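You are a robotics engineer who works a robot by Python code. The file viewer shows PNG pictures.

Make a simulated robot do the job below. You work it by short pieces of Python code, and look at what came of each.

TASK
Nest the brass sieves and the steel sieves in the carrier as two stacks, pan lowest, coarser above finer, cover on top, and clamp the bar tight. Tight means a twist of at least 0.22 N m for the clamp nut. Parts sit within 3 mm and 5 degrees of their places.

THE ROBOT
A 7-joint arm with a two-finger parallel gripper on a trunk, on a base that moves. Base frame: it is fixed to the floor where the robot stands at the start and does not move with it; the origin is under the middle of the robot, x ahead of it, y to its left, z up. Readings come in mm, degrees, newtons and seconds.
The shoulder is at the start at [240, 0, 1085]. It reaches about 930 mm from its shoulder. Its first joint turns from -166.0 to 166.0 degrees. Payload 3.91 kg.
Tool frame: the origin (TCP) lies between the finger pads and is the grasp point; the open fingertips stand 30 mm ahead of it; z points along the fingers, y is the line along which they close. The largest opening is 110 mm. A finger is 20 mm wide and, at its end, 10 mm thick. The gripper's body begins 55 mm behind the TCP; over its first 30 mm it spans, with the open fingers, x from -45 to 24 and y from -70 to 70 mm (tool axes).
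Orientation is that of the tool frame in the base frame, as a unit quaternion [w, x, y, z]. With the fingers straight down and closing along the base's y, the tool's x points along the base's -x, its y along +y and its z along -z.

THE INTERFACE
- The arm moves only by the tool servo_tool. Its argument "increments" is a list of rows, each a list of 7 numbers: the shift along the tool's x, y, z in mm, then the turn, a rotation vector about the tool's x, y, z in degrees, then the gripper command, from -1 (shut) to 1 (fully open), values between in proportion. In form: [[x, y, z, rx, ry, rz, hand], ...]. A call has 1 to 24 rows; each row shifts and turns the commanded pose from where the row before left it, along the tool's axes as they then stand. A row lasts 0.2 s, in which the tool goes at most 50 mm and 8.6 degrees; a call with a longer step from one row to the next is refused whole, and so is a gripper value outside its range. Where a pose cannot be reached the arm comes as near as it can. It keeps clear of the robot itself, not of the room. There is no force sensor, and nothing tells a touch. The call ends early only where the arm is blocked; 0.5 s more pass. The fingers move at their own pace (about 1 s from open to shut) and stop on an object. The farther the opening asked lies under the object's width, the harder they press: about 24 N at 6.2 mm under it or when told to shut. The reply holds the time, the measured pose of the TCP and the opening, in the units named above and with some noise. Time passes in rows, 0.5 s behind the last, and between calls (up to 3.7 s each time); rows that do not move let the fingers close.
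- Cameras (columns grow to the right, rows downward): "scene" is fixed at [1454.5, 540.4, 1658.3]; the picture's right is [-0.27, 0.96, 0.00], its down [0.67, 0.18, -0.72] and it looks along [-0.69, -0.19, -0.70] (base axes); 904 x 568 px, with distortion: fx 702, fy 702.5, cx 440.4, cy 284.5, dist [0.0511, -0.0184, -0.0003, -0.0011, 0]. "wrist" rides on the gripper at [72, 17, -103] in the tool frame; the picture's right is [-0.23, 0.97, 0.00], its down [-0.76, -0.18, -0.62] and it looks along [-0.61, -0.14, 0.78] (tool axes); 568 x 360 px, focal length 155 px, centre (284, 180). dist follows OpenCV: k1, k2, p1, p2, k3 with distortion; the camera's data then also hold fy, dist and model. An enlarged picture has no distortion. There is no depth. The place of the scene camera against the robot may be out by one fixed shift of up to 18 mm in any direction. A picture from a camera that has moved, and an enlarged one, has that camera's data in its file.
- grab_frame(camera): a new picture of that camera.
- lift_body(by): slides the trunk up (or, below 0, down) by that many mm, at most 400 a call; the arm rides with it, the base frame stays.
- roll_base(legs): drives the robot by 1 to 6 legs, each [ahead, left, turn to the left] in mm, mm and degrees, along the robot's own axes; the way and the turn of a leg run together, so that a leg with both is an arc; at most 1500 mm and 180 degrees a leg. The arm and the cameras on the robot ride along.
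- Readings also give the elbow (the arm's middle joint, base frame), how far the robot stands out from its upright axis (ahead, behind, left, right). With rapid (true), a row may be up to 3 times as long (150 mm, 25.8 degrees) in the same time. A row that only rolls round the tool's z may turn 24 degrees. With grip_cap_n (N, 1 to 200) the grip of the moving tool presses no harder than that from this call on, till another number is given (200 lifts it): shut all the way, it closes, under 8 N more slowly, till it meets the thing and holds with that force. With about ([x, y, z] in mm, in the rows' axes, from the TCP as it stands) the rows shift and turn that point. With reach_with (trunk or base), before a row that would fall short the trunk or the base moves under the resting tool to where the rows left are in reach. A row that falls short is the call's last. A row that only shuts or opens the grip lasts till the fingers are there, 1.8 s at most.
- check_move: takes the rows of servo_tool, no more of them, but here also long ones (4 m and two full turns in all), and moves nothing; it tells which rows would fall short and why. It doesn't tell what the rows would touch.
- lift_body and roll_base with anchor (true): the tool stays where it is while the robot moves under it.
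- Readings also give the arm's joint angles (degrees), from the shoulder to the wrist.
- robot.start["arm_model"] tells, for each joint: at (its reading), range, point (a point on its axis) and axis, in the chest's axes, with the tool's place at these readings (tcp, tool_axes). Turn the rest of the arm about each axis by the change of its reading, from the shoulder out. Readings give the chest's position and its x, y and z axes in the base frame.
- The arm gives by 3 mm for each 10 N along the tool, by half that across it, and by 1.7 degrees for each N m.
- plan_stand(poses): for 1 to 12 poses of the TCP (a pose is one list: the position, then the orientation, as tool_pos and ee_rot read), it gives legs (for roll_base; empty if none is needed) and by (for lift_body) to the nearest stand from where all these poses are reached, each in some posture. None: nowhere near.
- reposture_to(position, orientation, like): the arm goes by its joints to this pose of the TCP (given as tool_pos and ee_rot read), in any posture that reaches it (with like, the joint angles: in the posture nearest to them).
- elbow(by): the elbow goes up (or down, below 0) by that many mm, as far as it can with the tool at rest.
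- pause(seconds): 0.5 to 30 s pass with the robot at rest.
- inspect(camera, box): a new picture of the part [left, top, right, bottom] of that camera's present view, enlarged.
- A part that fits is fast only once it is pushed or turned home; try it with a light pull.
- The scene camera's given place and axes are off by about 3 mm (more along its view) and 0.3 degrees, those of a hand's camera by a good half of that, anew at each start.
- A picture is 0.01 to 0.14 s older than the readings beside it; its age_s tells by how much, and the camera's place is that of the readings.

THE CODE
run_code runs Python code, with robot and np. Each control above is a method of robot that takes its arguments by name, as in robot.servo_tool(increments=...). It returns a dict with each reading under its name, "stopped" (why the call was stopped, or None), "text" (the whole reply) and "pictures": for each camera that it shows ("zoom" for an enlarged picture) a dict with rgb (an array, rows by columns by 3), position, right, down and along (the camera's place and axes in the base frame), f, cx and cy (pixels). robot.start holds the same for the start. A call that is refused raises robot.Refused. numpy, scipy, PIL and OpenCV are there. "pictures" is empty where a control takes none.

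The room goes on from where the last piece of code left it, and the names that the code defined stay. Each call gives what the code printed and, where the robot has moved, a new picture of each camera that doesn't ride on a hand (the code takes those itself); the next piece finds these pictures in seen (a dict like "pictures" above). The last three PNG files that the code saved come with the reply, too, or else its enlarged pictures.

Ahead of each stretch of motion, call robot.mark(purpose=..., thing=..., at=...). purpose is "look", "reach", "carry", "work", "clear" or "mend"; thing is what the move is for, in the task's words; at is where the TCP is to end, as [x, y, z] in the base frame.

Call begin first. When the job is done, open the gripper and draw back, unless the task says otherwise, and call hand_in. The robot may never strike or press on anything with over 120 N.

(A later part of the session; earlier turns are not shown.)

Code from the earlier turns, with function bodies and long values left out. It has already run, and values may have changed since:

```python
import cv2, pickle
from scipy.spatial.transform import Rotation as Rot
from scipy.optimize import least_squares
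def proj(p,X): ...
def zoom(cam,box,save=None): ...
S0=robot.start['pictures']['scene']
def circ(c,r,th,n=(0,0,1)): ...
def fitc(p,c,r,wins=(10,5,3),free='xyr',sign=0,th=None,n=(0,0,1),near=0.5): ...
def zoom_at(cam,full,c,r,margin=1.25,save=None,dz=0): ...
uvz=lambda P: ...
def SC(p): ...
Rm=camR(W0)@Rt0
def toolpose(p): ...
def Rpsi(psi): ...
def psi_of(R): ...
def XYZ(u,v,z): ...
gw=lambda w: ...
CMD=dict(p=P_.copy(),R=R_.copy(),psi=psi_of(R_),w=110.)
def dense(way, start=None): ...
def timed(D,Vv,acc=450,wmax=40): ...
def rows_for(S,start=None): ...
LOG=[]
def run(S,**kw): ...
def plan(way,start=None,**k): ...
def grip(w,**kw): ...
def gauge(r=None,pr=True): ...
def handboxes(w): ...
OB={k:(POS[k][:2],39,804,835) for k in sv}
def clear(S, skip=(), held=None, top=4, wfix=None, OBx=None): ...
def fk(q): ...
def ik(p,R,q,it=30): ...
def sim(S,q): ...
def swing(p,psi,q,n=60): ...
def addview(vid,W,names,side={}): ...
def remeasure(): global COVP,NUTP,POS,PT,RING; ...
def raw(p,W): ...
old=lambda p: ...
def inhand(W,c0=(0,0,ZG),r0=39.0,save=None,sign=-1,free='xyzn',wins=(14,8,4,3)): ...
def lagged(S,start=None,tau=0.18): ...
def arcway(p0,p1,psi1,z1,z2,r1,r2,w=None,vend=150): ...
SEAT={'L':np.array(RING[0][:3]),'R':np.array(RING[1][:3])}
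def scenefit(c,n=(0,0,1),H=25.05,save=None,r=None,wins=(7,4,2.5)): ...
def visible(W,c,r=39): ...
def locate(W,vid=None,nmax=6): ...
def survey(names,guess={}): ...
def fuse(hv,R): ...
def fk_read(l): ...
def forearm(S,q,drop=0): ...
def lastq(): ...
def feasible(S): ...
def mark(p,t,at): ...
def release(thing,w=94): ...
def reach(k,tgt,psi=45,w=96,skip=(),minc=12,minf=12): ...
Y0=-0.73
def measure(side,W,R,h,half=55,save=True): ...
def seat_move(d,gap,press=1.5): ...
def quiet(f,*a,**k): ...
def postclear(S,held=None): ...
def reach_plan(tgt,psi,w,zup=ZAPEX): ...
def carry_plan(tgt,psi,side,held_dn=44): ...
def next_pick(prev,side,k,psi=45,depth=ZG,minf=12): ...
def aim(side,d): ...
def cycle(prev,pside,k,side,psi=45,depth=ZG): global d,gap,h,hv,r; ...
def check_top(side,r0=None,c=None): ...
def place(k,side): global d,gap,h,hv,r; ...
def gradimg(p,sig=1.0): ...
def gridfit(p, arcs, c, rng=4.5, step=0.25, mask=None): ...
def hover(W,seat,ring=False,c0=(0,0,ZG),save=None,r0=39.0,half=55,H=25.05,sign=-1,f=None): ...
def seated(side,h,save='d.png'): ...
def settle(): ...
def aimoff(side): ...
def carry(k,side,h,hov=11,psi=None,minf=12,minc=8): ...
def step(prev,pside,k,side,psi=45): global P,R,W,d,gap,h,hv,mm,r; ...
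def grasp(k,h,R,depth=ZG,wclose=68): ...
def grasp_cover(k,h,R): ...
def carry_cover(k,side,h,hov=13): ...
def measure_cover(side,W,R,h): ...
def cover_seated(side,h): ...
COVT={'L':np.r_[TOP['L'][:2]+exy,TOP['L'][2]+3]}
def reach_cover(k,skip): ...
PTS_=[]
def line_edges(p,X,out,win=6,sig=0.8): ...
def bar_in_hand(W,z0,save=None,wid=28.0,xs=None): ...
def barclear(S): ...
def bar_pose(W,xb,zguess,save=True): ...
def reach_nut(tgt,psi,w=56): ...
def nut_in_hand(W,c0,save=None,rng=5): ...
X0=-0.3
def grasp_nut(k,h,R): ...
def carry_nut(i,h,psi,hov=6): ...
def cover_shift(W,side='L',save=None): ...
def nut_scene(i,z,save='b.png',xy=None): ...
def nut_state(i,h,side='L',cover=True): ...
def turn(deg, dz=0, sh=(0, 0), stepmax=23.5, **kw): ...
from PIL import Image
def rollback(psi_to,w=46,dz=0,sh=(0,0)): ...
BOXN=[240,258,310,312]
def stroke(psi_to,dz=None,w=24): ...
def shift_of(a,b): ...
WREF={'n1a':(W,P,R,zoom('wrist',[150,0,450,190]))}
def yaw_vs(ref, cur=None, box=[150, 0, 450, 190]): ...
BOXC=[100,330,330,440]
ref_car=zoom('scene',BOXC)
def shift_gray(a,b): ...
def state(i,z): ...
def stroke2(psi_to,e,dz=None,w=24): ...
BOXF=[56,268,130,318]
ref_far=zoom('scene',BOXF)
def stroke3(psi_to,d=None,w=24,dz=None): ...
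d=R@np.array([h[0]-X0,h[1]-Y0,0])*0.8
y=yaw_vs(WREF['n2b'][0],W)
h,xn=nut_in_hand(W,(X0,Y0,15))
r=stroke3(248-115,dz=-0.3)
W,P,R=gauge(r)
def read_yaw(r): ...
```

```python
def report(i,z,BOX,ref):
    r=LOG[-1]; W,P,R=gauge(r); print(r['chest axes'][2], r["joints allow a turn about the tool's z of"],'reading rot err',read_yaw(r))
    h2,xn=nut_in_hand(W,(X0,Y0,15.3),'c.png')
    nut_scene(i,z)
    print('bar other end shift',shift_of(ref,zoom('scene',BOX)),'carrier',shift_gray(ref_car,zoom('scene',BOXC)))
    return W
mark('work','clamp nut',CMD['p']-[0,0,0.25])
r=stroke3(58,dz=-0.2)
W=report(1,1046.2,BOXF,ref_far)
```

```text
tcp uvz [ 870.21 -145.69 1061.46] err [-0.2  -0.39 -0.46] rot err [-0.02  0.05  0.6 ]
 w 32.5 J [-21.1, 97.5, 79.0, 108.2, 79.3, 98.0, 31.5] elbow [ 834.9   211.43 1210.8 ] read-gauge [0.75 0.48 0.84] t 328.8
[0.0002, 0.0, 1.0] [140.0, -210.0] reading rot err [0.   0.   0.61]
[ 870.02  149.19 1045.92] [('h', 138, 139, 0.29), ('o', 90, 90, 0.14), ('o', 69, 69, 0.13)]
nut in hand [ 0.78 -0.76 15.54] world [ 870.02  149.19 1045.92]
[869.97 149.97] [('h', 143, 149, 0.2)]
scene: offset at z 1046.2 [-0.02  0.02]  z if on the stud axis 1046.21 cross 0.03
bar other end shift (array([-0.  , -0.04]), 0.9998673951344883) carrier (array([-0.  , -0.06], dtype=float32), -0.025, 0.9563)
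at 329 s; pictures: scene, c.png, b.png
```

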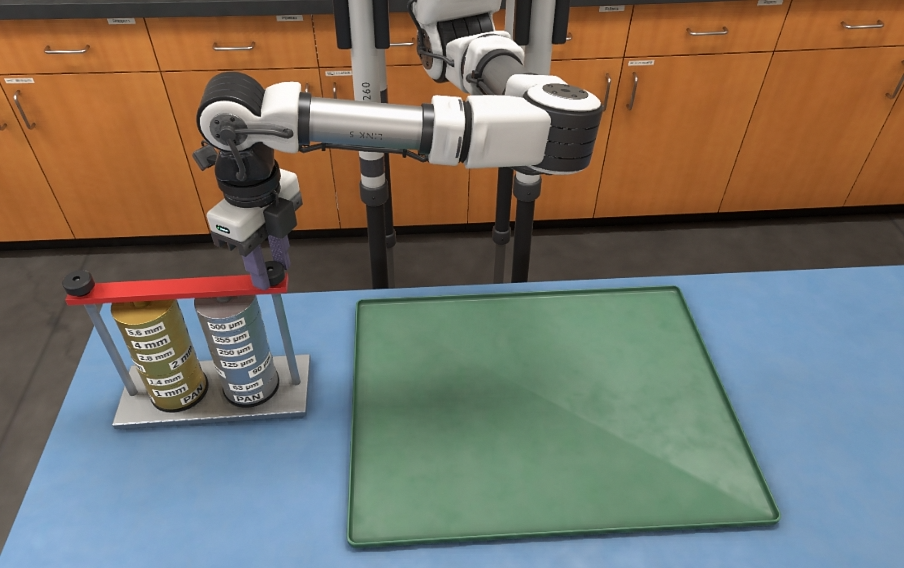

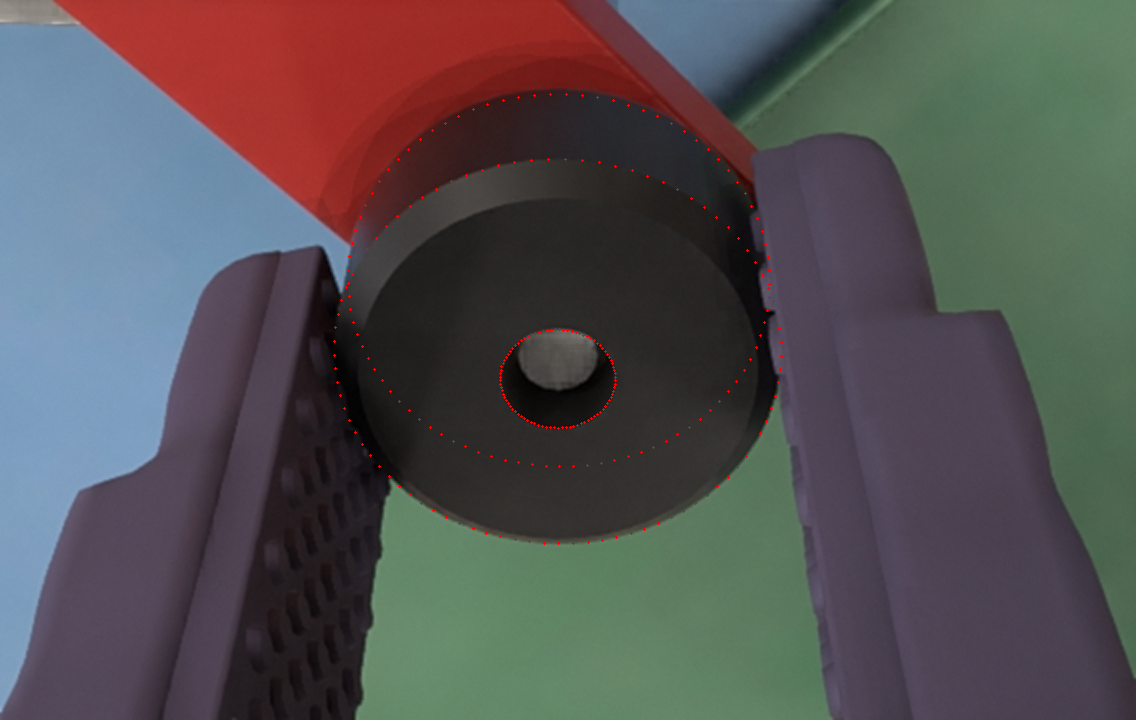

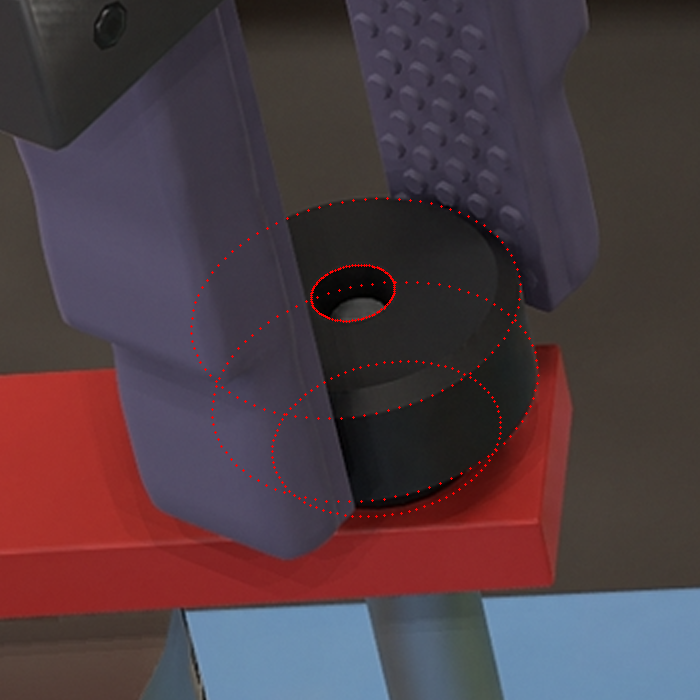

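```python
Wa=robot.grab_frame(camera='wrist')['pictures']['wrist']
mark('clear','clamp nut',CMD['p']+[0,0,30])
r=grip(48); Wb=robot.grab_frame(camera='wrist')['pictures']['wrist']; y=yaw_vs(Wa,Wb); print('twist N m',y[2]/1.7,'reading',read_yaw(r))
nut_scene(1,1046.2,save=None); nut_scene(0,1046.87,save=None)
Image.fromarray(np.hstack([Wa['rgb'],Wb['rgb']])).save('a.png')
p0=CMD['p'].copy(); tgt=np.array([949.5,-71.95,1062.0])
S=plan([dict(p=np.r_[p0[:2],1100],r=18,v=150),dict(p=np.r_[tgt[:2],1100],psi=145,r=18),dict(p=tgt,v=100)])
print(np.c_[uvz(S[:,:3]),S[:,3:]].round(1))
OB['n2']=(PTS_[1][:2].copy(),17,1025,1046.5)
clear(lagged(S),top=6); print(feasible(S))
```

```text
hand turned vs ref (tool axes, deg; +z = further clockwise) [-0.08 -0.01  0.7 ] n 97 rms 0.127
twist N m 0.4094486284274633 reading [ 0.07 -0.09  0.04]
[869.98 149.97] [('h', 145, 150, 0.19)]
scene: offset at z 1046.2 [-0.01  0.02]  z if on the stud axis 1046.2 cross 0.03
[950.48 -71.47] [('h', 144, 148, 0.12)]
scene: offset at z 1046.87 [ 0.04 -0.03]  z if on the stud axis 1046.87 cross -0.05
[[ 870.5 -145.4 1070.7   58.    48. ]
 [ 870.6 -149.6 1095.2   59.6   48. ]
 [ 870.7 -169.7 1100.    66.9   48. ]
 [ 870.9 -191.1 1100.    74.8   48. ]
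 [ 871.  -212.6 1100.    82.7   48. ]
 [ 871.2 -234.1 1100.    90.6   48. ]
 [ 871.4 -255.5 1100.    98.5   48. ]
 [ 871.5 -277.  1100.   106.4   48. ]
 [ 871.7 -298.5 1100.   114.4   48. ]
 [ 871.9 -319.9 1100.   122.3   48. ]
 [ 872.  -341.4 1100.   130.2   48. ]
 [ 872.2 -362.9 1100.   138.1   48. ]
 [ 872.3 -379.9 1091.7  144.3   48. ]
 [ 872.4 -381.7 1070.8  145.    48. ]
 [ 872.4 -381.7 1062.   145.    48. ]]
clear [(('n1', 'tip+'), 5.0, [872.0, -377.0, 1080.0]), (('n1', 'tip-'), 6.3, [872.0, -382.0, 1071.0]), (('n2', 'tip-'), 6.5, [871.0, -145.0, 1062.0]), (('n2', 'tip+'), 6.8, [871.0, -147.0, 1076.0]), (('n1', 'f-'), 16.3, [872.0, -382.0, 1062.0]), (('post0', 'tip-'), 16.3, [872.0, -382.0, 1071.0])]
True
at 330 s; pictures: scene, a.png
```

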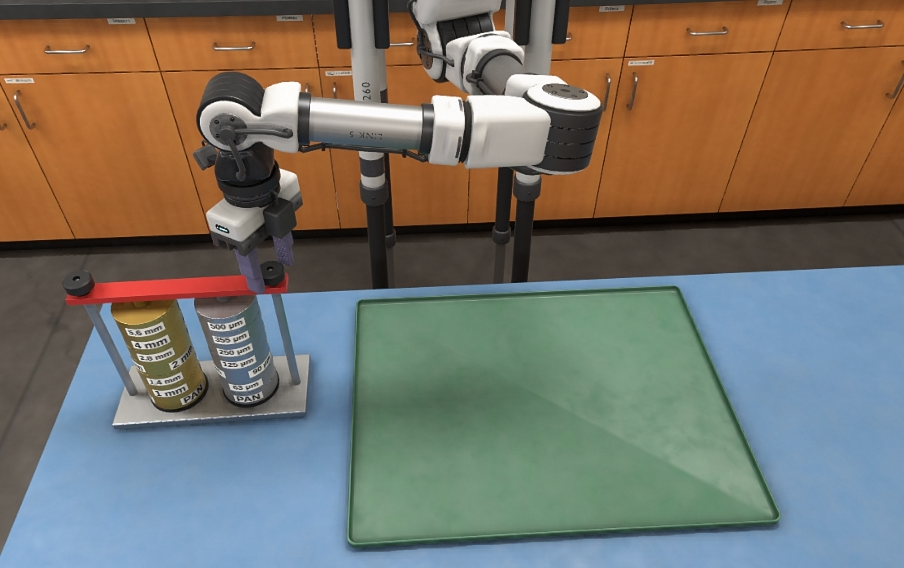

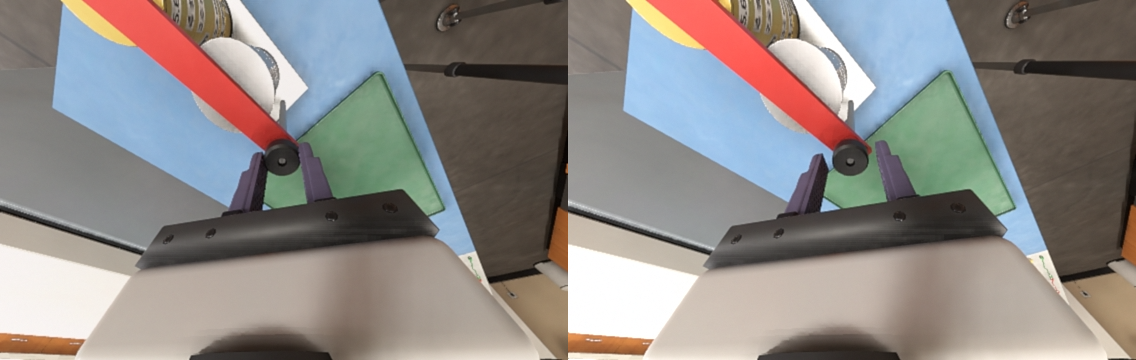

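```python
S=plan([dict(p=np.r_[p0[:2],1100],r=16,v=150),dict(p=np.r_[tgt[:2],1100],psi=150,w=54,r=14),dict(p=tgt,v=90)])
clear(lagged(S),top=4); assert feasible(S)
mark('reach','clamp nut',tgt)
r=run(S); W,P,R=gauge(r)
h,xn=nut_in_hand(W,(X0,Y0,15.5),'c.png')
ref_near2=zoom('scene',BOXN)
```

```text
clear [(('n2', 'tip-'), 6.5, [871.0, -145.0, 1062.0]), (('n2', 'tip+'), 6.9, [871.0, -146.0, 1076.0]), (('n1', 'tip+'), 8.4, [872.0, -379.0, 1079.0]), (('n1', 'tip-'), 9.3, [872.0, -382.0, 1071.0])]
tcp uvz [ 872.48 -380.55 1062.48] err [-0.27  1.15  0.48] rot err [-0.02 -0.02 -0.2 ]
 w 54.3 J [18.2, 106.8, 97.3, 66.1, 71.6, 90.3, -54.4] elbow [ 802.69  -24.26 1252.2 ] read-gauge [-0.33  0.1  -0.38] t 333.3
[ 951.31  -70.   1046.8 ] [('h', 137, 141, 0.17), ('o', 90, 90, 0.16), ('o', 88, 88, 0.13)]
nut in hand [ 1.89 -1.18 15.69] world [ 951.31  -70.   1046.8 ]
at 333 s; pictures: scene, c.png
```

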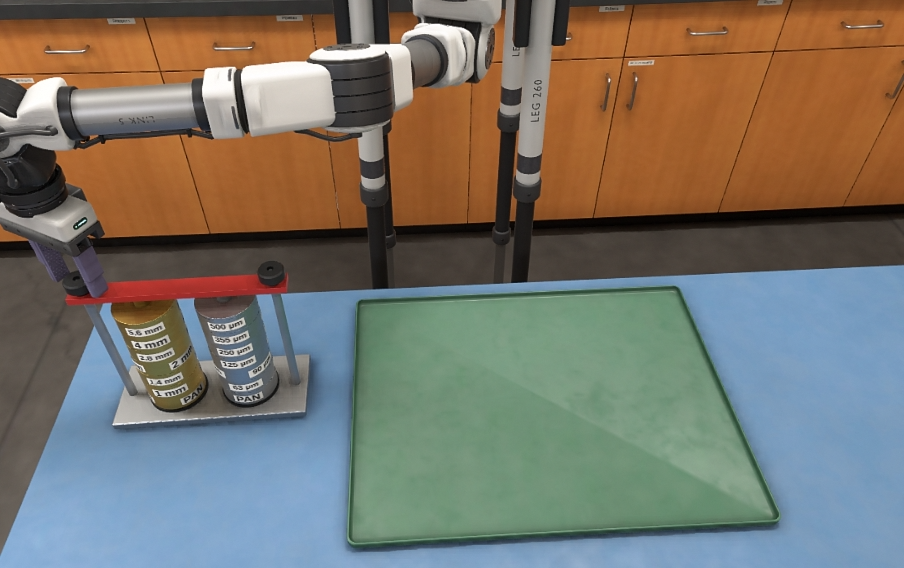

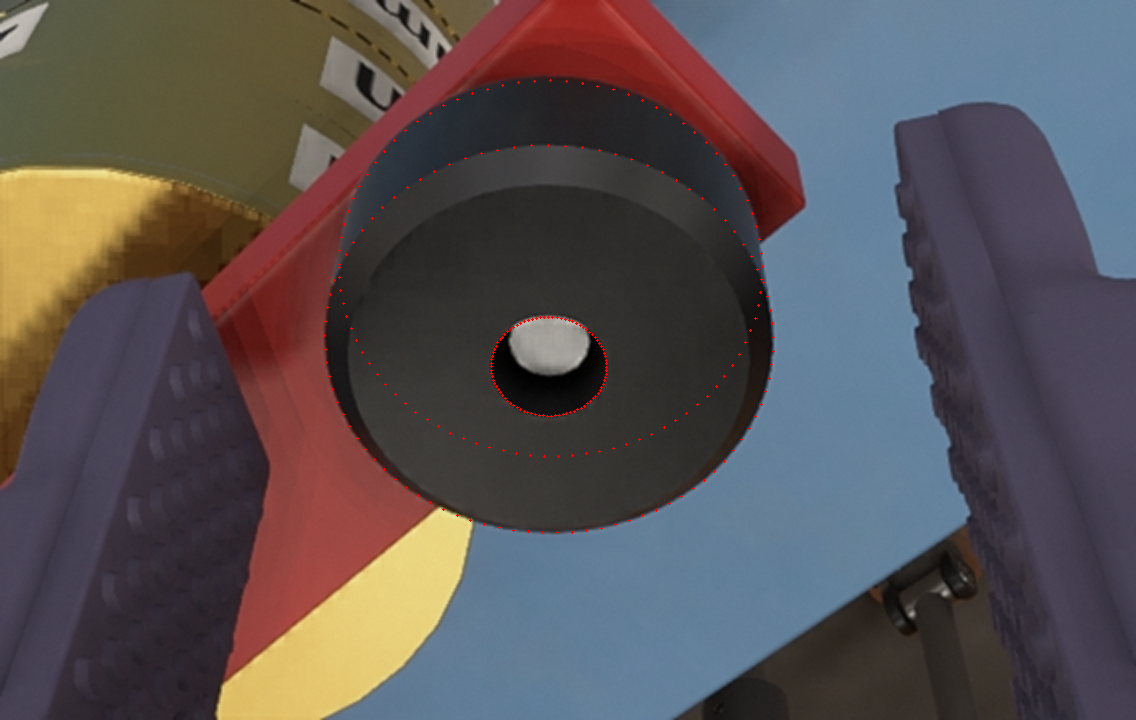

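```python
d=R@np.array([h[0]-X0,h[1]-Y0,0])*0.8; d[2]=0; print(d)
mark('work','clamp nut',CMD['p']+d-[0,0,0.3])
r=stroke3(55,d,dz=-0.25)
W=report(0,1046.55,BOXN,ref_near2)
```

```text
[1.79 0.02 0.  ]
tcp uvz [ 873.41 -382.86 1062.28] err [-0.43 -0.74  0.53] rot err [ 0.3   0.11 -0.1 ]
 w 32.2 J [18.3, 103.0, 91.6, 65.1, 77.5, 94.3, 40.2] elbow [ 808.69  -27.11 1233.9 ] read-gauge [ 0.74  0.17 -0.08] t 335.5
[-0.0002, -0.0001, 1.0] [130.0, -220.0] reading rot err [ 0.18  0.14 -0.24]
[ 951.57  -72.49 1046.45] [('h', 141, 142, 0.23), ('o', 90, 90, 0.18), ('o', 71, 71, 0.14)]
nut in hand [-0.3  -0.69 15.83] world [ 951.57  -72.49 1046.45]
[950.54 -71.4 ] [('h', 145, 149, 0.11)]
scene: offset at z 1046.55 [0.1  0.05]  z if on the stud axis 1046.47 cross -0.05
bar other end shift (array([-0.  ,  0.02]), 0.999807989217341) carrier (array([0.01, 0.03], dtype=float32), -0.036, 0.9962)
at 336 s; pictures: scene, c.png, b.png
```

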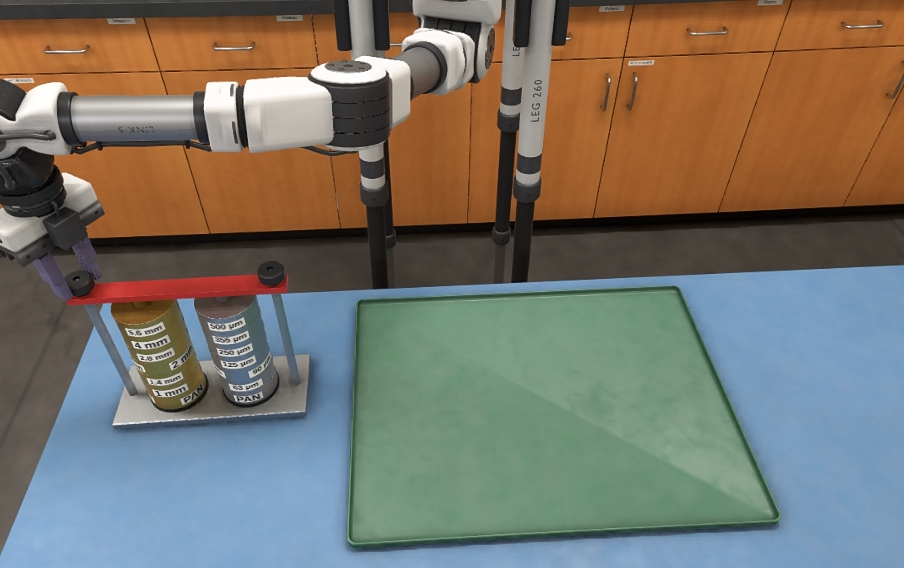

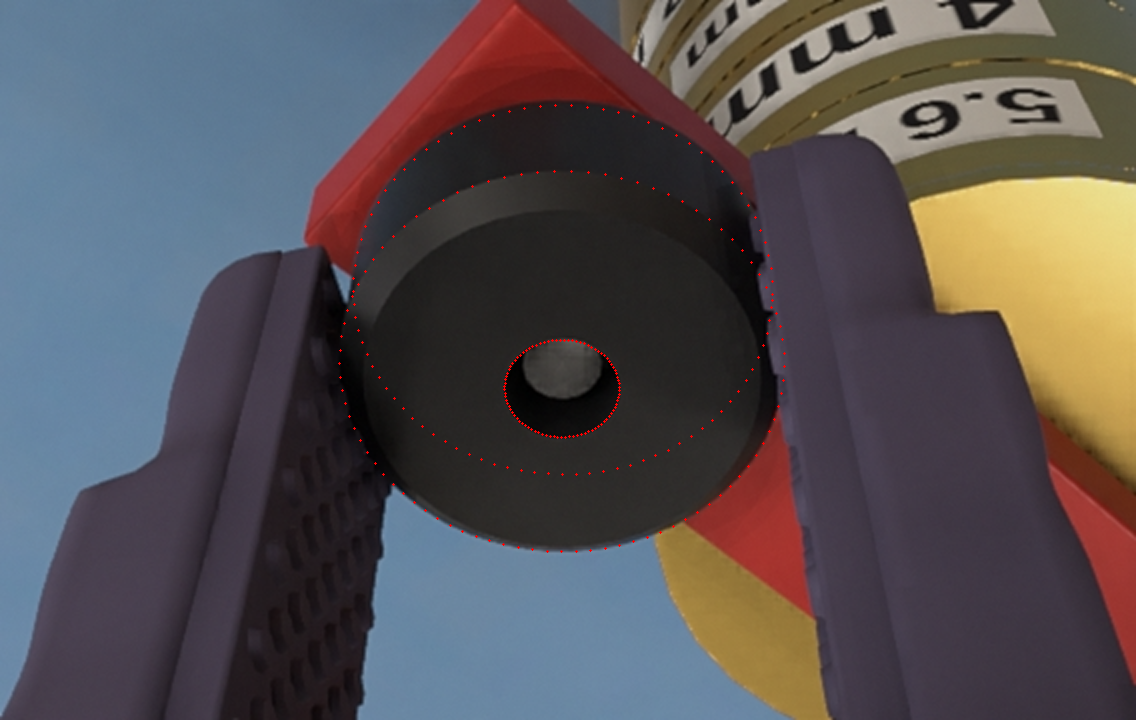

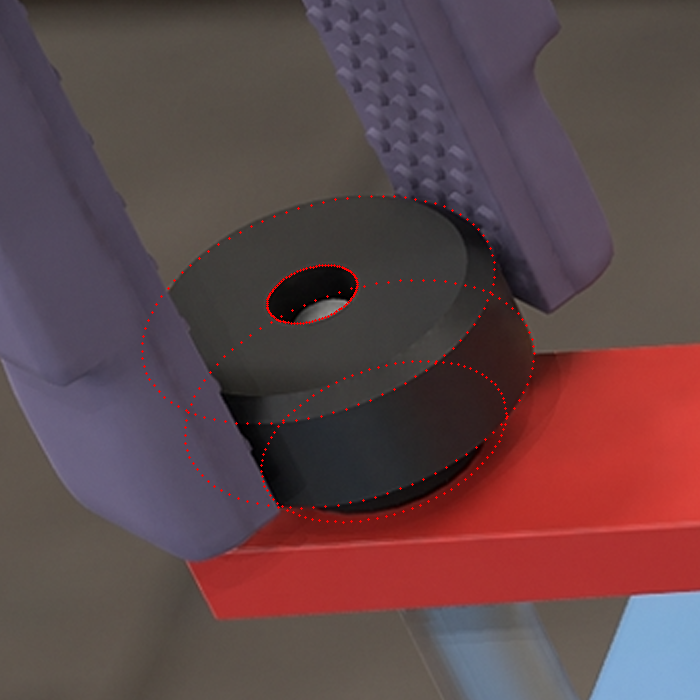

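```python
mark('work','clamp nut',CMD['p']-[0,0,0.15])
r=stroke3(-5,dz=-0.15)
W=report(0,1046.4,BOXN,ref_near2)
```

```text
tcp uvz [ 873.82 -381.84 1062.45] err [-0.37  0.35  0.85] rot err [ 0.04 -0.03 -0.01]
 w 32.9 J [18.2, 101.3, 88.8, 65.2, 80.3, 95.8, 99.8] elbow [ 809.07  -29.36 1223.5 ] read-gauge [ 0.68  1.38 -0.45] t 336.6
[0.0001, -0.0001, 1.0] [70.0, -280.0] reading rot err [ 0.01 -0.11 -0.05]
[ 949.16  -72.7  1046.76] [('h', 140, 142, 0.15), ('o', 90, 90, 0.11), ('o', 78, 78, 0.15)]
nut in hand [ 1.99 -0.67 15.69] world [ 949.16  -72.7  1046.76]
[950.39 -71.51] [('h', 152, 156, 0.15)]
scene: offset at z 1046.4 [-0.05 -0.07]  z if on the stud axis 1046.47 cross -0.0
bar other end shift (array([-0.01,  0.01]), 0.9997390130277949) carrier (array([ 0.01, -0.02], dtype=float32), -0.027, 0.996)
at 337 s; pictures: scene, c.png, b.png
```

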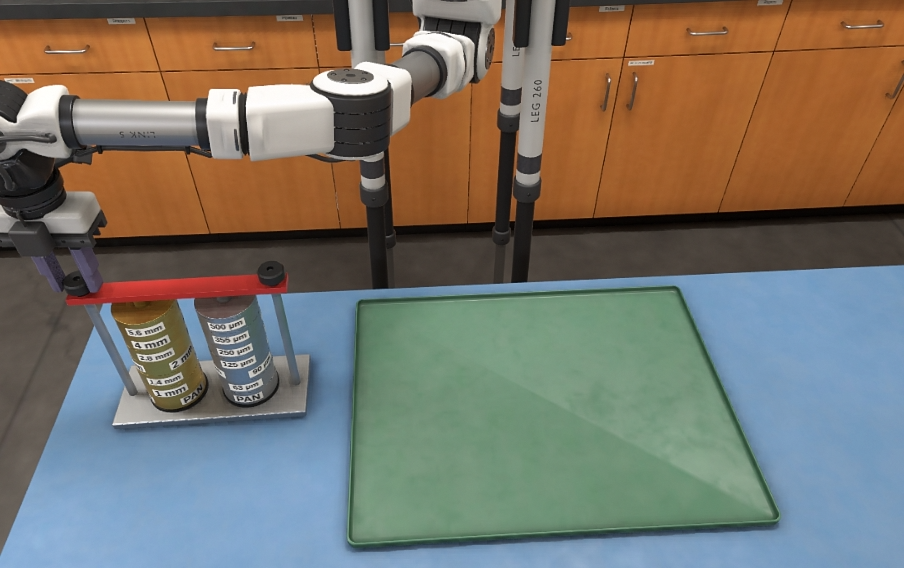

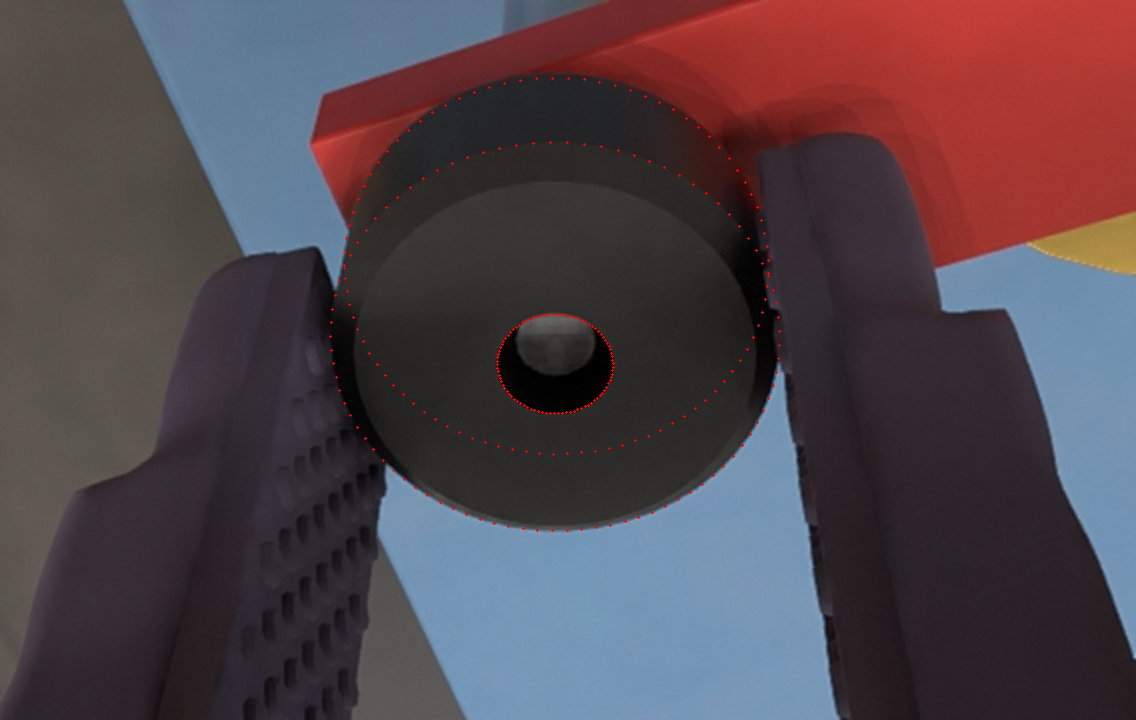

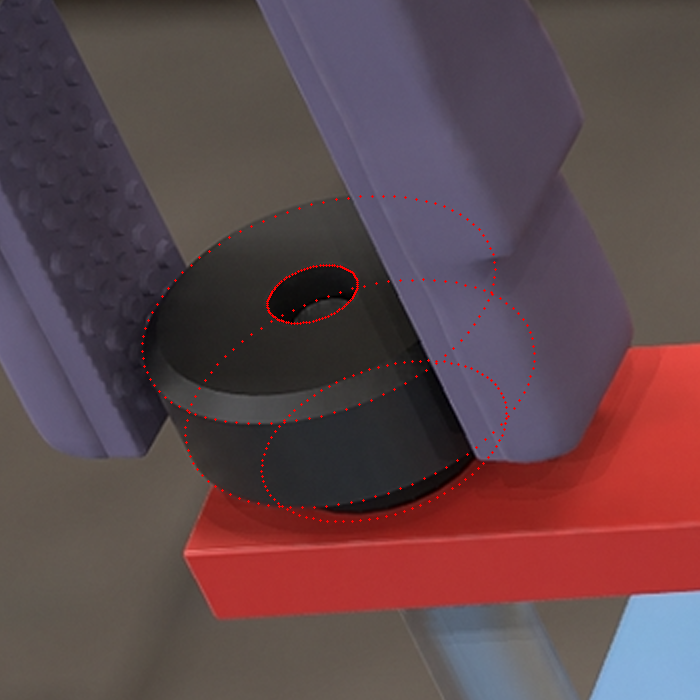

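```python
def yaw_vs2(a,b):
    # hand rotation + translation between two wrist pictures; uses only far features (outside the carrier and the hand)
    A=cv2.cvtColor(a['rgb'],cv2.COLOR_RGB2GRAY); B=cv2.cvtColor(b['rgb'],cv2.COLOR_RGB2GRAY)
    m=np.full(A.shape,255,np.uint8)
    cv2.fillPoly(m,[np.array([[60,360],[120,255],[150,215],[215,195],[240,130],[330,125],[350,180],[415,178],[455,230],[568,350],[568,360]])],0)
    P,R=toolpose(a)
    for c,rad in ((np.r_[SEAT['L'][:2],1000],60),(np.r_[SEAT['R'][:2],1000],60),(np.r_[SEAT['L'][:2],900],60),(np.r_[SEAT['R'][:2],900],60),(np.r_[PTS_[0][:2],1025],35),(np.r_[PTS_[1][:2],1025],35)):
        X=circ(c,rad,np.linspace(0,6.28,40)); ok=((X-np.array(a['position']))@np.array(a['along']))>15
        if ok.sum()>3: cv2.fillConvexPoly(m,cv2.convexHull(np.clip(proj(a,X[ok]),-2000,2000).astype(np.int32)),0)
    pts=cv2.goodFeaturesToTrack(A,300,0.01,5,mask=m)
    Bn=np.clip((B.astype(np.float32)-B.mean())/B.std()*A.std()+A.mean(),0,255).astype(np.uint8)
    q,st,_=cv2.calcOpticalFlowPyrLK(A,Bn,pts,None,winSize=(15,15),maxLevel=2); ok=st[:,0]==1
    def rays(u):
        d=np.c_[(u[:,0]-a['cx'])/a['f'],(u[:,1]-a['cy'])/a['f'],np.ones(len(u))]; d/=np.linalg.norm(d,axis=1,keepdims=True); return d@Rm
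    da,db=rays(pts[ok,0]),rays(q[ok,0])
    s=least_squares(lambda x:(Rot.from_rotvec(x).apply(db)-da).ravel()*a['f'],np.zeros(3),loss='cauchy',f_scale=0.1)
    im=a['rgb'].copy()
    for u in pts[ok,0]: cv2.circle(im,(int(u[0]),int(u[1])),2,(255,0,0),-1)
    Image.fromarray(im).resize((1136,720)).save('a.png')
    print('hand turned (tool axes, deg)',np.degrees(s.x).round(3),'n',ok.sum(),'rms',round(float(np.sqrt(np.median(s.fun**2))),3)); return np.degrees(s.x)
print('n2 again:'); yaw_vs2(Wa,Wb); WN2=(Wa,Wb)
Wa=robot.grab_frame(camera='wrist')['pictures']['wrist']
mark('work','clamp nut',CMD['p'])
r=grip(44); Wb=robot.grab_frame(camera='wrist')['pictures']['wrist']; y=yaw_vs2(Wa,Wb); print('twist N m',y[2]/1.7,'reading',read_yaw(r))
W,P,R=gauge(r); h,xn=nut_in_hand(W,(X0,Y0,15.7))
nut_scene(0,1046.4); nut_scene(1,1046.2,save=None)
print('carrier',shift_gray(ref_car,zoom('scene',BOXC)))
```

```text
n2 again:
hand turned (tool axes, deg) [-0.01 -0.03  0.66] n 90 rms 0.087
hand turned (tool axes, deg) [ 0.   -0.05  0.41] n 124 rms 0.055
twist N m 0.2390613770698854 reading [ 0.01 -0.11 -0.05]
tcp uvz [ 873.88 -382.07 1062.14] err [-0.24  0.16  0.54] rot err [-0.01 -0.11 -0.16]
 w 43.9 J [18.1, 101.3, 88.8, 65.4, 80.2, 95.7, 99.6] elbow [ 809.07  -29.36 1223.5 ] read-gauge [-0.65  0.17 -0.44] t 337.5
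[ 950.85  -72.42 1046.21] [('h', 141, 142, 0.16), ('o', 90, 90, 0.12), ('o', 83, 83, 0.13)]
nut in hand [ 0.38 -0.58 15.93] world [ 950.85  -72.42 1046.21]
[950.39 -71.51] [('h', 169, 173, 0.18)]
scene: offset at z 1046.4 [-0.05 -0.06]  z if on the stud axis 1046.46 cross -0.0
[870.   149.93] [('h', 146, 147, 0.18)]
scene: offset at z 1046.2 [ 0.01 -0.01]  z if on the stud axis 1046.2 cross -0.01
carrier (array([ 0.01, -0.01], dtype=float32), -0.029, 0.9961)
at 338 s; pictures: scene, a.png, b.png
```

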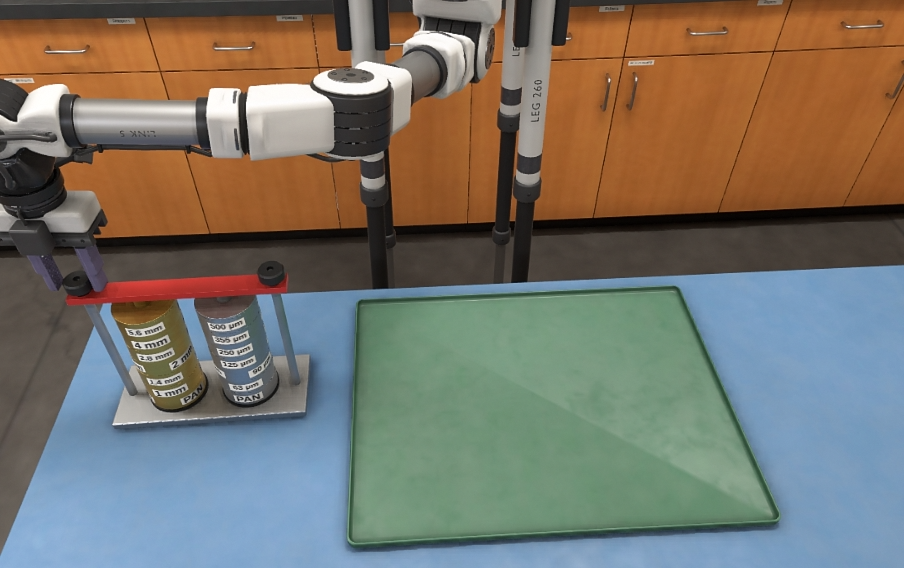

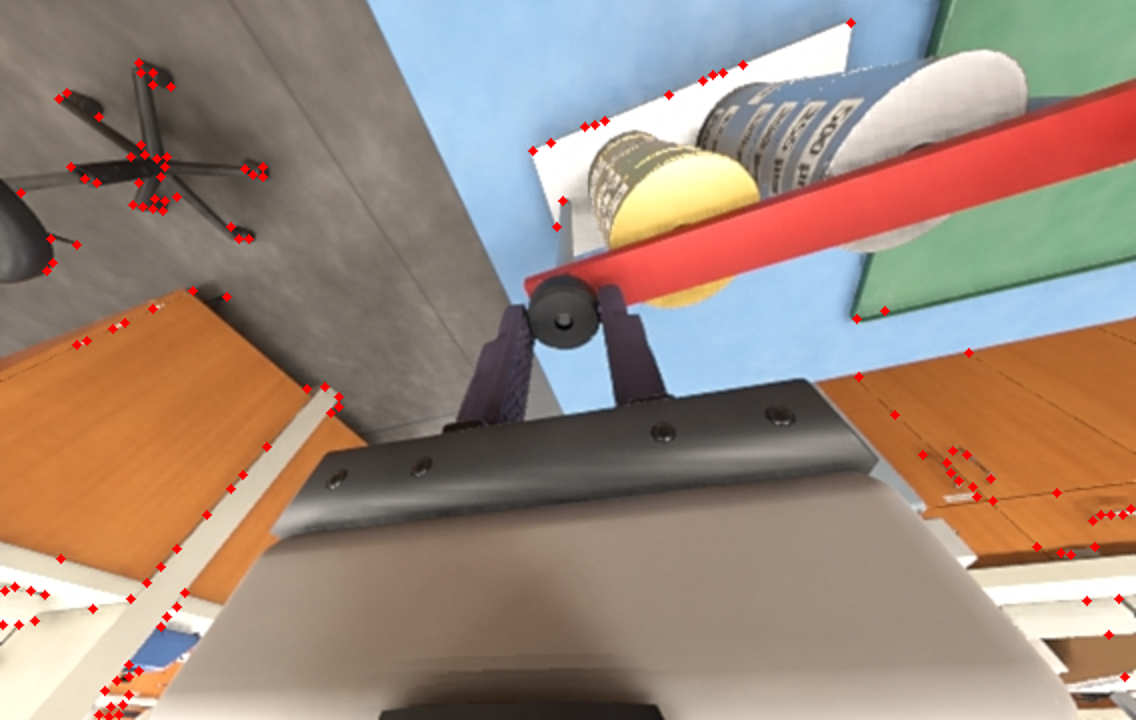

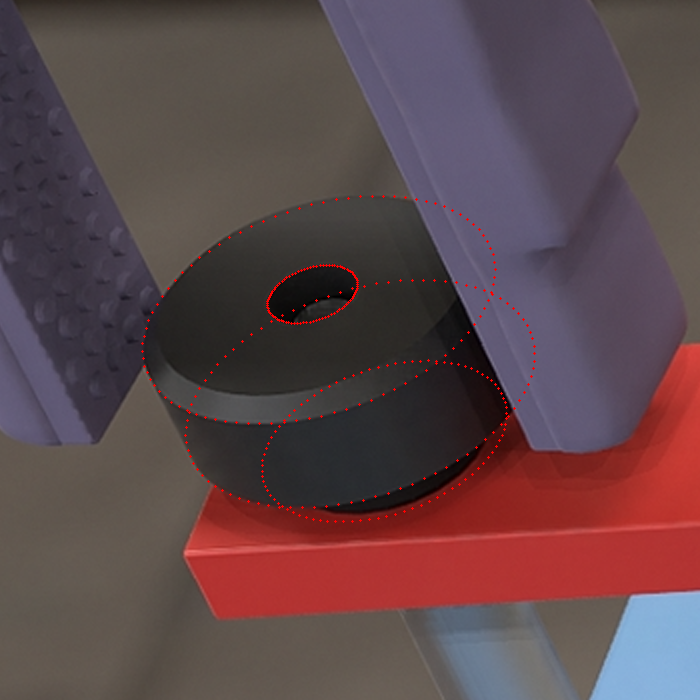

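```python
print([l['text'][:200] for l in LOG if 'text' in l and 'cap' in l['text']][-2:])
WA=robot.grab_frame(camera='wrist')['pictures']['wrist']
p=CMD['p'].copy(); a0=CMD['psi']
mark('work','clamp nut',p)
S=np.array([np.r_[p,a0,0]]+[np.r_[p,a0-a,0] for a in (3,7,11,15)])
print(np.round(rows_for(S),2))
r=run(S,grip_cap_n=200)
WB=robot.grab_frame(camera='wrist')['pictures']['wrist']
W,P,R=gauge(r); print(read_yaw(r)); h,xn=nut_in_hand(W,(X0,Y0,15.7),'c.png'); nut_scene(0,1046.4,save=None)
def yaw_big(a,b,guess):
    # pre-rotate picture b by the guessed roll, then track
    K=np.array([[a['f'],0,a['cx']],[0,a['f'],a['cy']],[0,0,1.]]); Rg=Rot.from_rotvec([0,0,np.radians(guess)]).as_matrix()
    H=K@Rm@Rg@Rm.T@np.linalg.inv(K); b2=dict(b); b2['rgb']=cv2.warpPerspective(b['rgb'],H,(568,360),flags=cv2.INTER_CUBIC)
    return yaw_vs2(a,b2)
yaw_big(WA,WB,15)
```

```text
[]
[[ 0.  0.  0.  0.  0.  0. -1.]
 [ 0.  0.  0.  0.  0.  3. -1.]
 [ 0.  0.  0.  0.  0.  4. -1.]
 [ 0.  0.  0.  0.  0.  4. -1.]
 [ 0.  0.  0.  0.  0.  4. -1.]]
tcp uvz [ 873.99 -382.14 1061.52] err [-0.11  0.14 -0.08] rot err [ 0.03 -0.02  0.85]
 w 32.4 J [18.2, 100.9, 88.3, 65.2, 80.7, 96.1, 113.8] elbow [ 809.66  -25.86 1219.9 ] read-gauge [ 0.32 -0.11  1.88] t 339.4
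[0.   0.   0.93]
[ 950.07  -72.49 1046.06] [('h', 142, 150, 0.19), ('o', 76, 84, 0.14), ('o', 59, 59, 0.16)]
nut in hand [ 1.12 -0.7  15.46] world [ 950.07  -72.49 1046.06]
[950.4  -71.53] [('h', 96, 118, 0.21)]
scene: offset at z 1046.4 [-0.04 -0.08]  z if on the stud axis 1046.47 cross -0.02
hand turned (tool axes, deg) [-1.45 -2.6  -1.94] n 63 rms 9.501
at 339 s; pictures: scene, c.png, a.png
```

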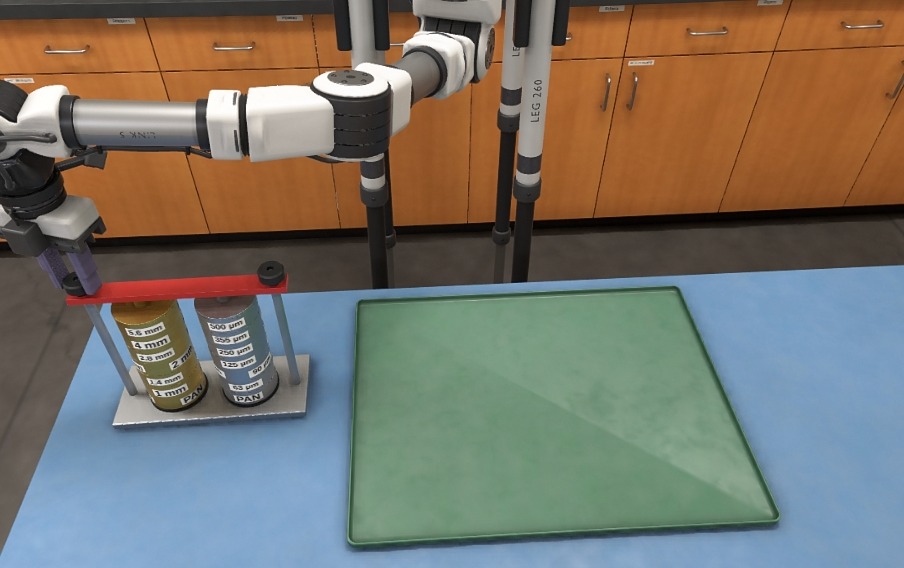

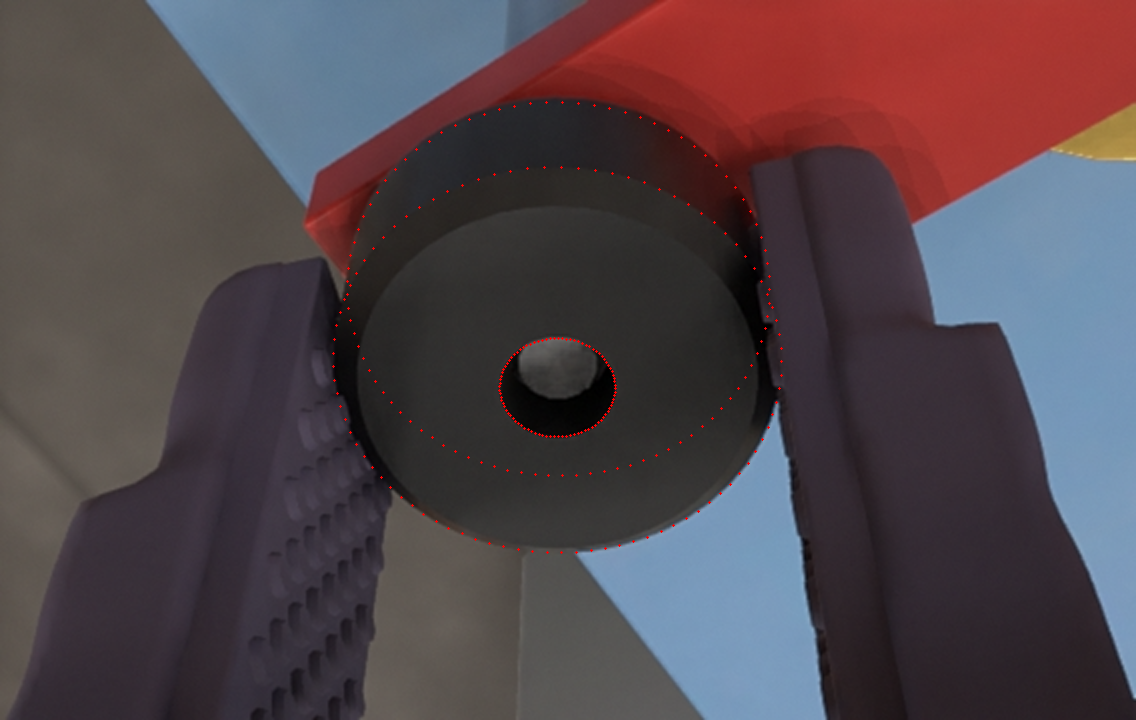

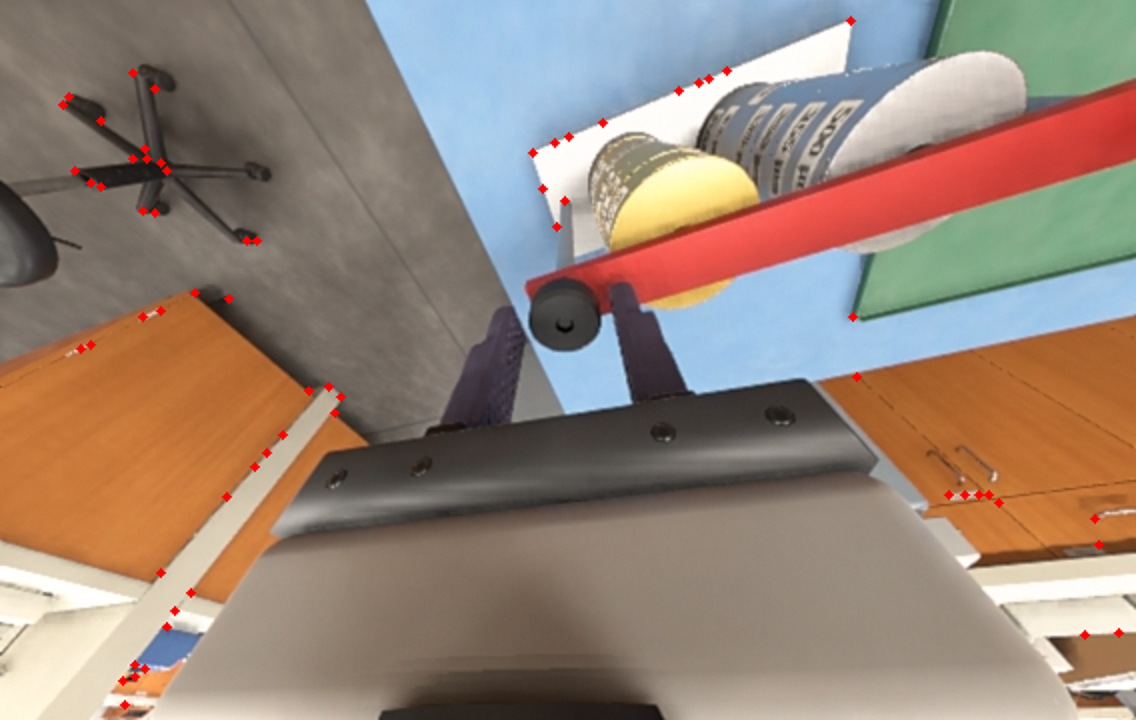

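```python
Wa=robot.grab_frame(camera='wrist')['pictures']['wrist']
p0=CMD['p'].copy(); end=np.array(XYZ(770,-330,1170)).ravel()
mark('clear','clamp nut',end)
r=grip(54); Wb=robot.grab_frame(camera='wrist')['pictures']['wrist']; y=yaw_vs2(Wa,Wb); print('twist N m',y[2]/1.7,'reading',read_yaw(r))
if y[2]>0.55:
    S=plan([dict(p=np.r_[p0[:2],1125],r=30,v=150),dict(p=end,w=80)])
    clear(lagged(S),top=3); assert feasible(S)
    r=run(S); gauge(r)
    nut_scene(0,1046.45,save=None); nut_scene(1,1046.2,save=None)
    zoom('scene',[50,245,320,440],'b.png')
    print('carrier',shift_gray(ref_car,zoom('scene',BOXC)))
    W=robot.grab_frame(camera='wrist')['pictures']['wrist']; Image.fromarray(W['rgb']).resize((1136,720)).save('a.png')
```

```text
hand turned (tool axes, deg) [-0.02 -0.03  1.04] n 136 rms 0.042
twist N m 0.6125254917770531 reading [ 0.   0.  -0.1]
clear [(('n1', 'tip+'), 9.5, [874.0, -382.0, 1062.0]), (('n1', 'tip-'), 10.5, [874.0, -382.0, 1062.0]), (('n1', 'f+'), 17.8, [874.0, -382.0, 1062.0])]
tcp uvz [ 768.03 -327.91 1170.9 ] err [-2.55  1.32  0.9 ] rot err [ 0.16 -0.12 -0.18]
 w 83.0 J [10.8, 110.4, 78.2, 85.6, 70.2, 102.7, 98.1] elbow [ 808.31   16.89 1284.3 ] read-gauge [ 2.15 -1.06  0.6 ] t 342.5
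[950.44 -71.46] [('h', 140, 147, 0.12)]
scene: offset at z 1046.45 [-0.01 -0.02]  z if on the stud axis 1046.46 cross -0.0
[870.01 149.93] [('h', 142, 155, 0.17)]
scene: offset at z 1046.2 [ 0.01 -0.02]  z if on the stud axis 1046.2 cross -0.02
carrier (array([ 0.01, -0.01], dtype=float32), -0.031, 0.975)
at 343 s; pictures: scene, b.png, a.png
```

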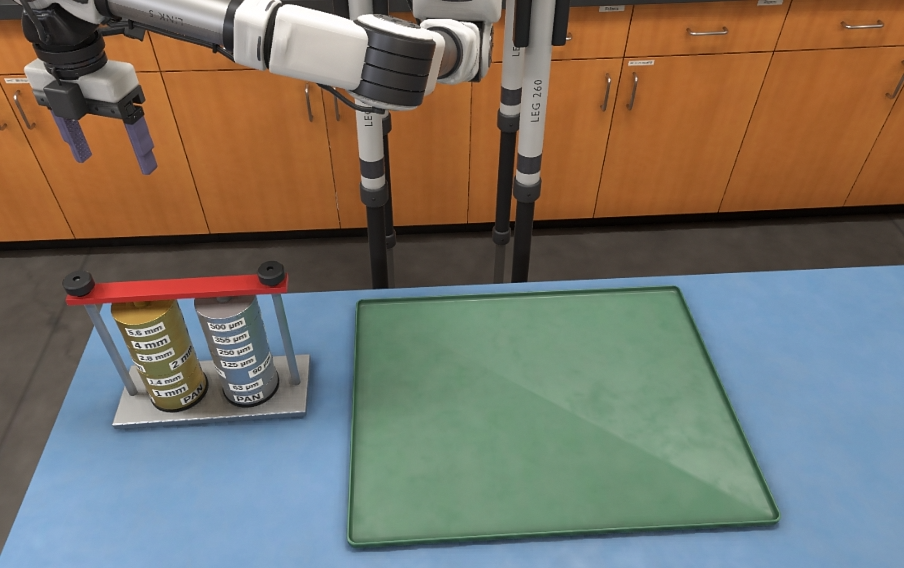

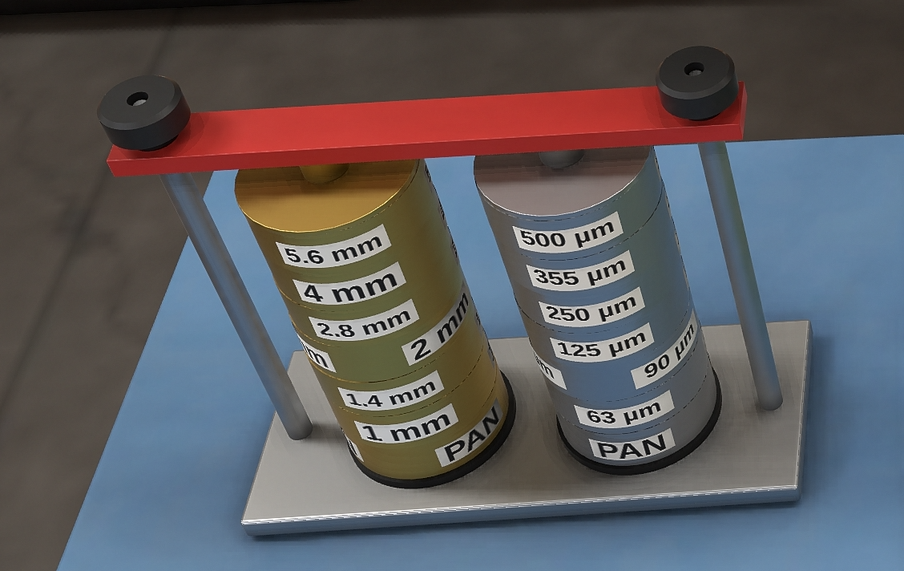

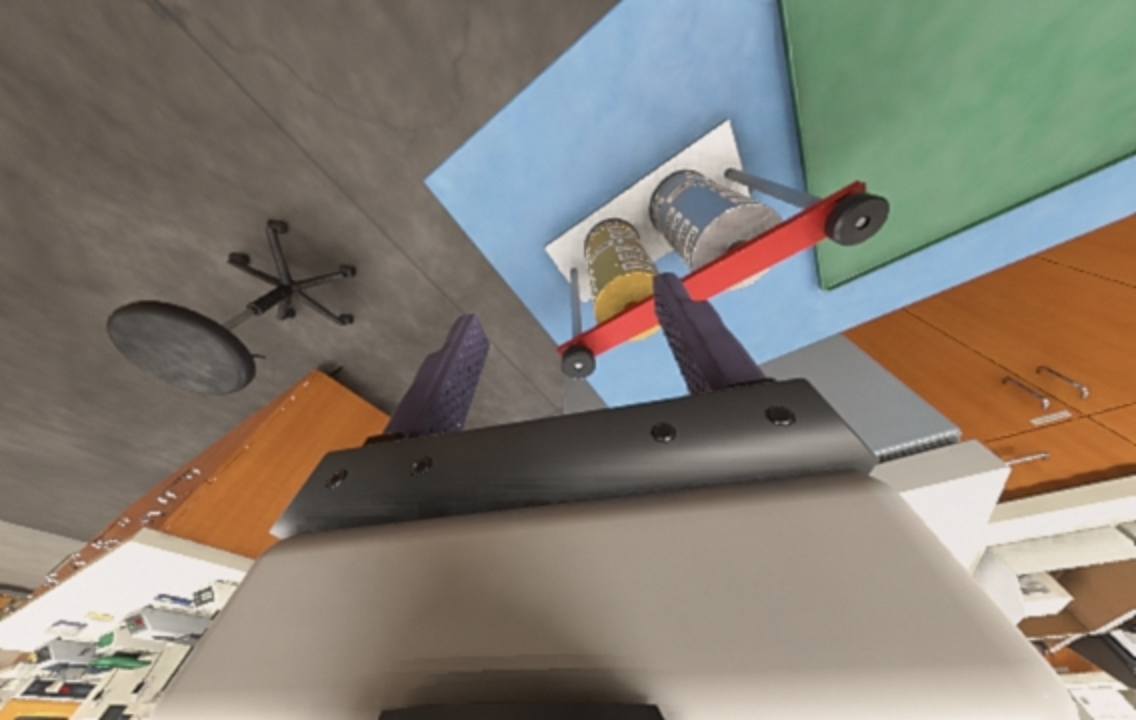

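```python
for side in 'LR':
    c=COVT[side]; ps=SC(zoom_at('scene',S0,c,42,1.2))
    o=ps['position']; az=np.arctan2(o[1]-c[1],o[0]-c[0]); th=az+np.radians(np.linspace(-85,85,120))
    g=fitc(ps,c,38.9,wins=(4,3,2),free='xy',th=th)
    print(side,'cover off ring axis',(g['c'][:2]-SEAT[side][:2]).round(2),'n',g['N'],'rms',round(g['rms'],2))
zoom('scene',[95,285,225,420],'a.png'); zoom('scene',[180,280,310,415],'b.png')
```

```text
L cover off ring axis [0.8  0.39] n 98 rms 0.38
R cover off ring axis [-0.4  -0.44] n 106 rms 0.36
at 343 s; pictures: a.png, b.png
```

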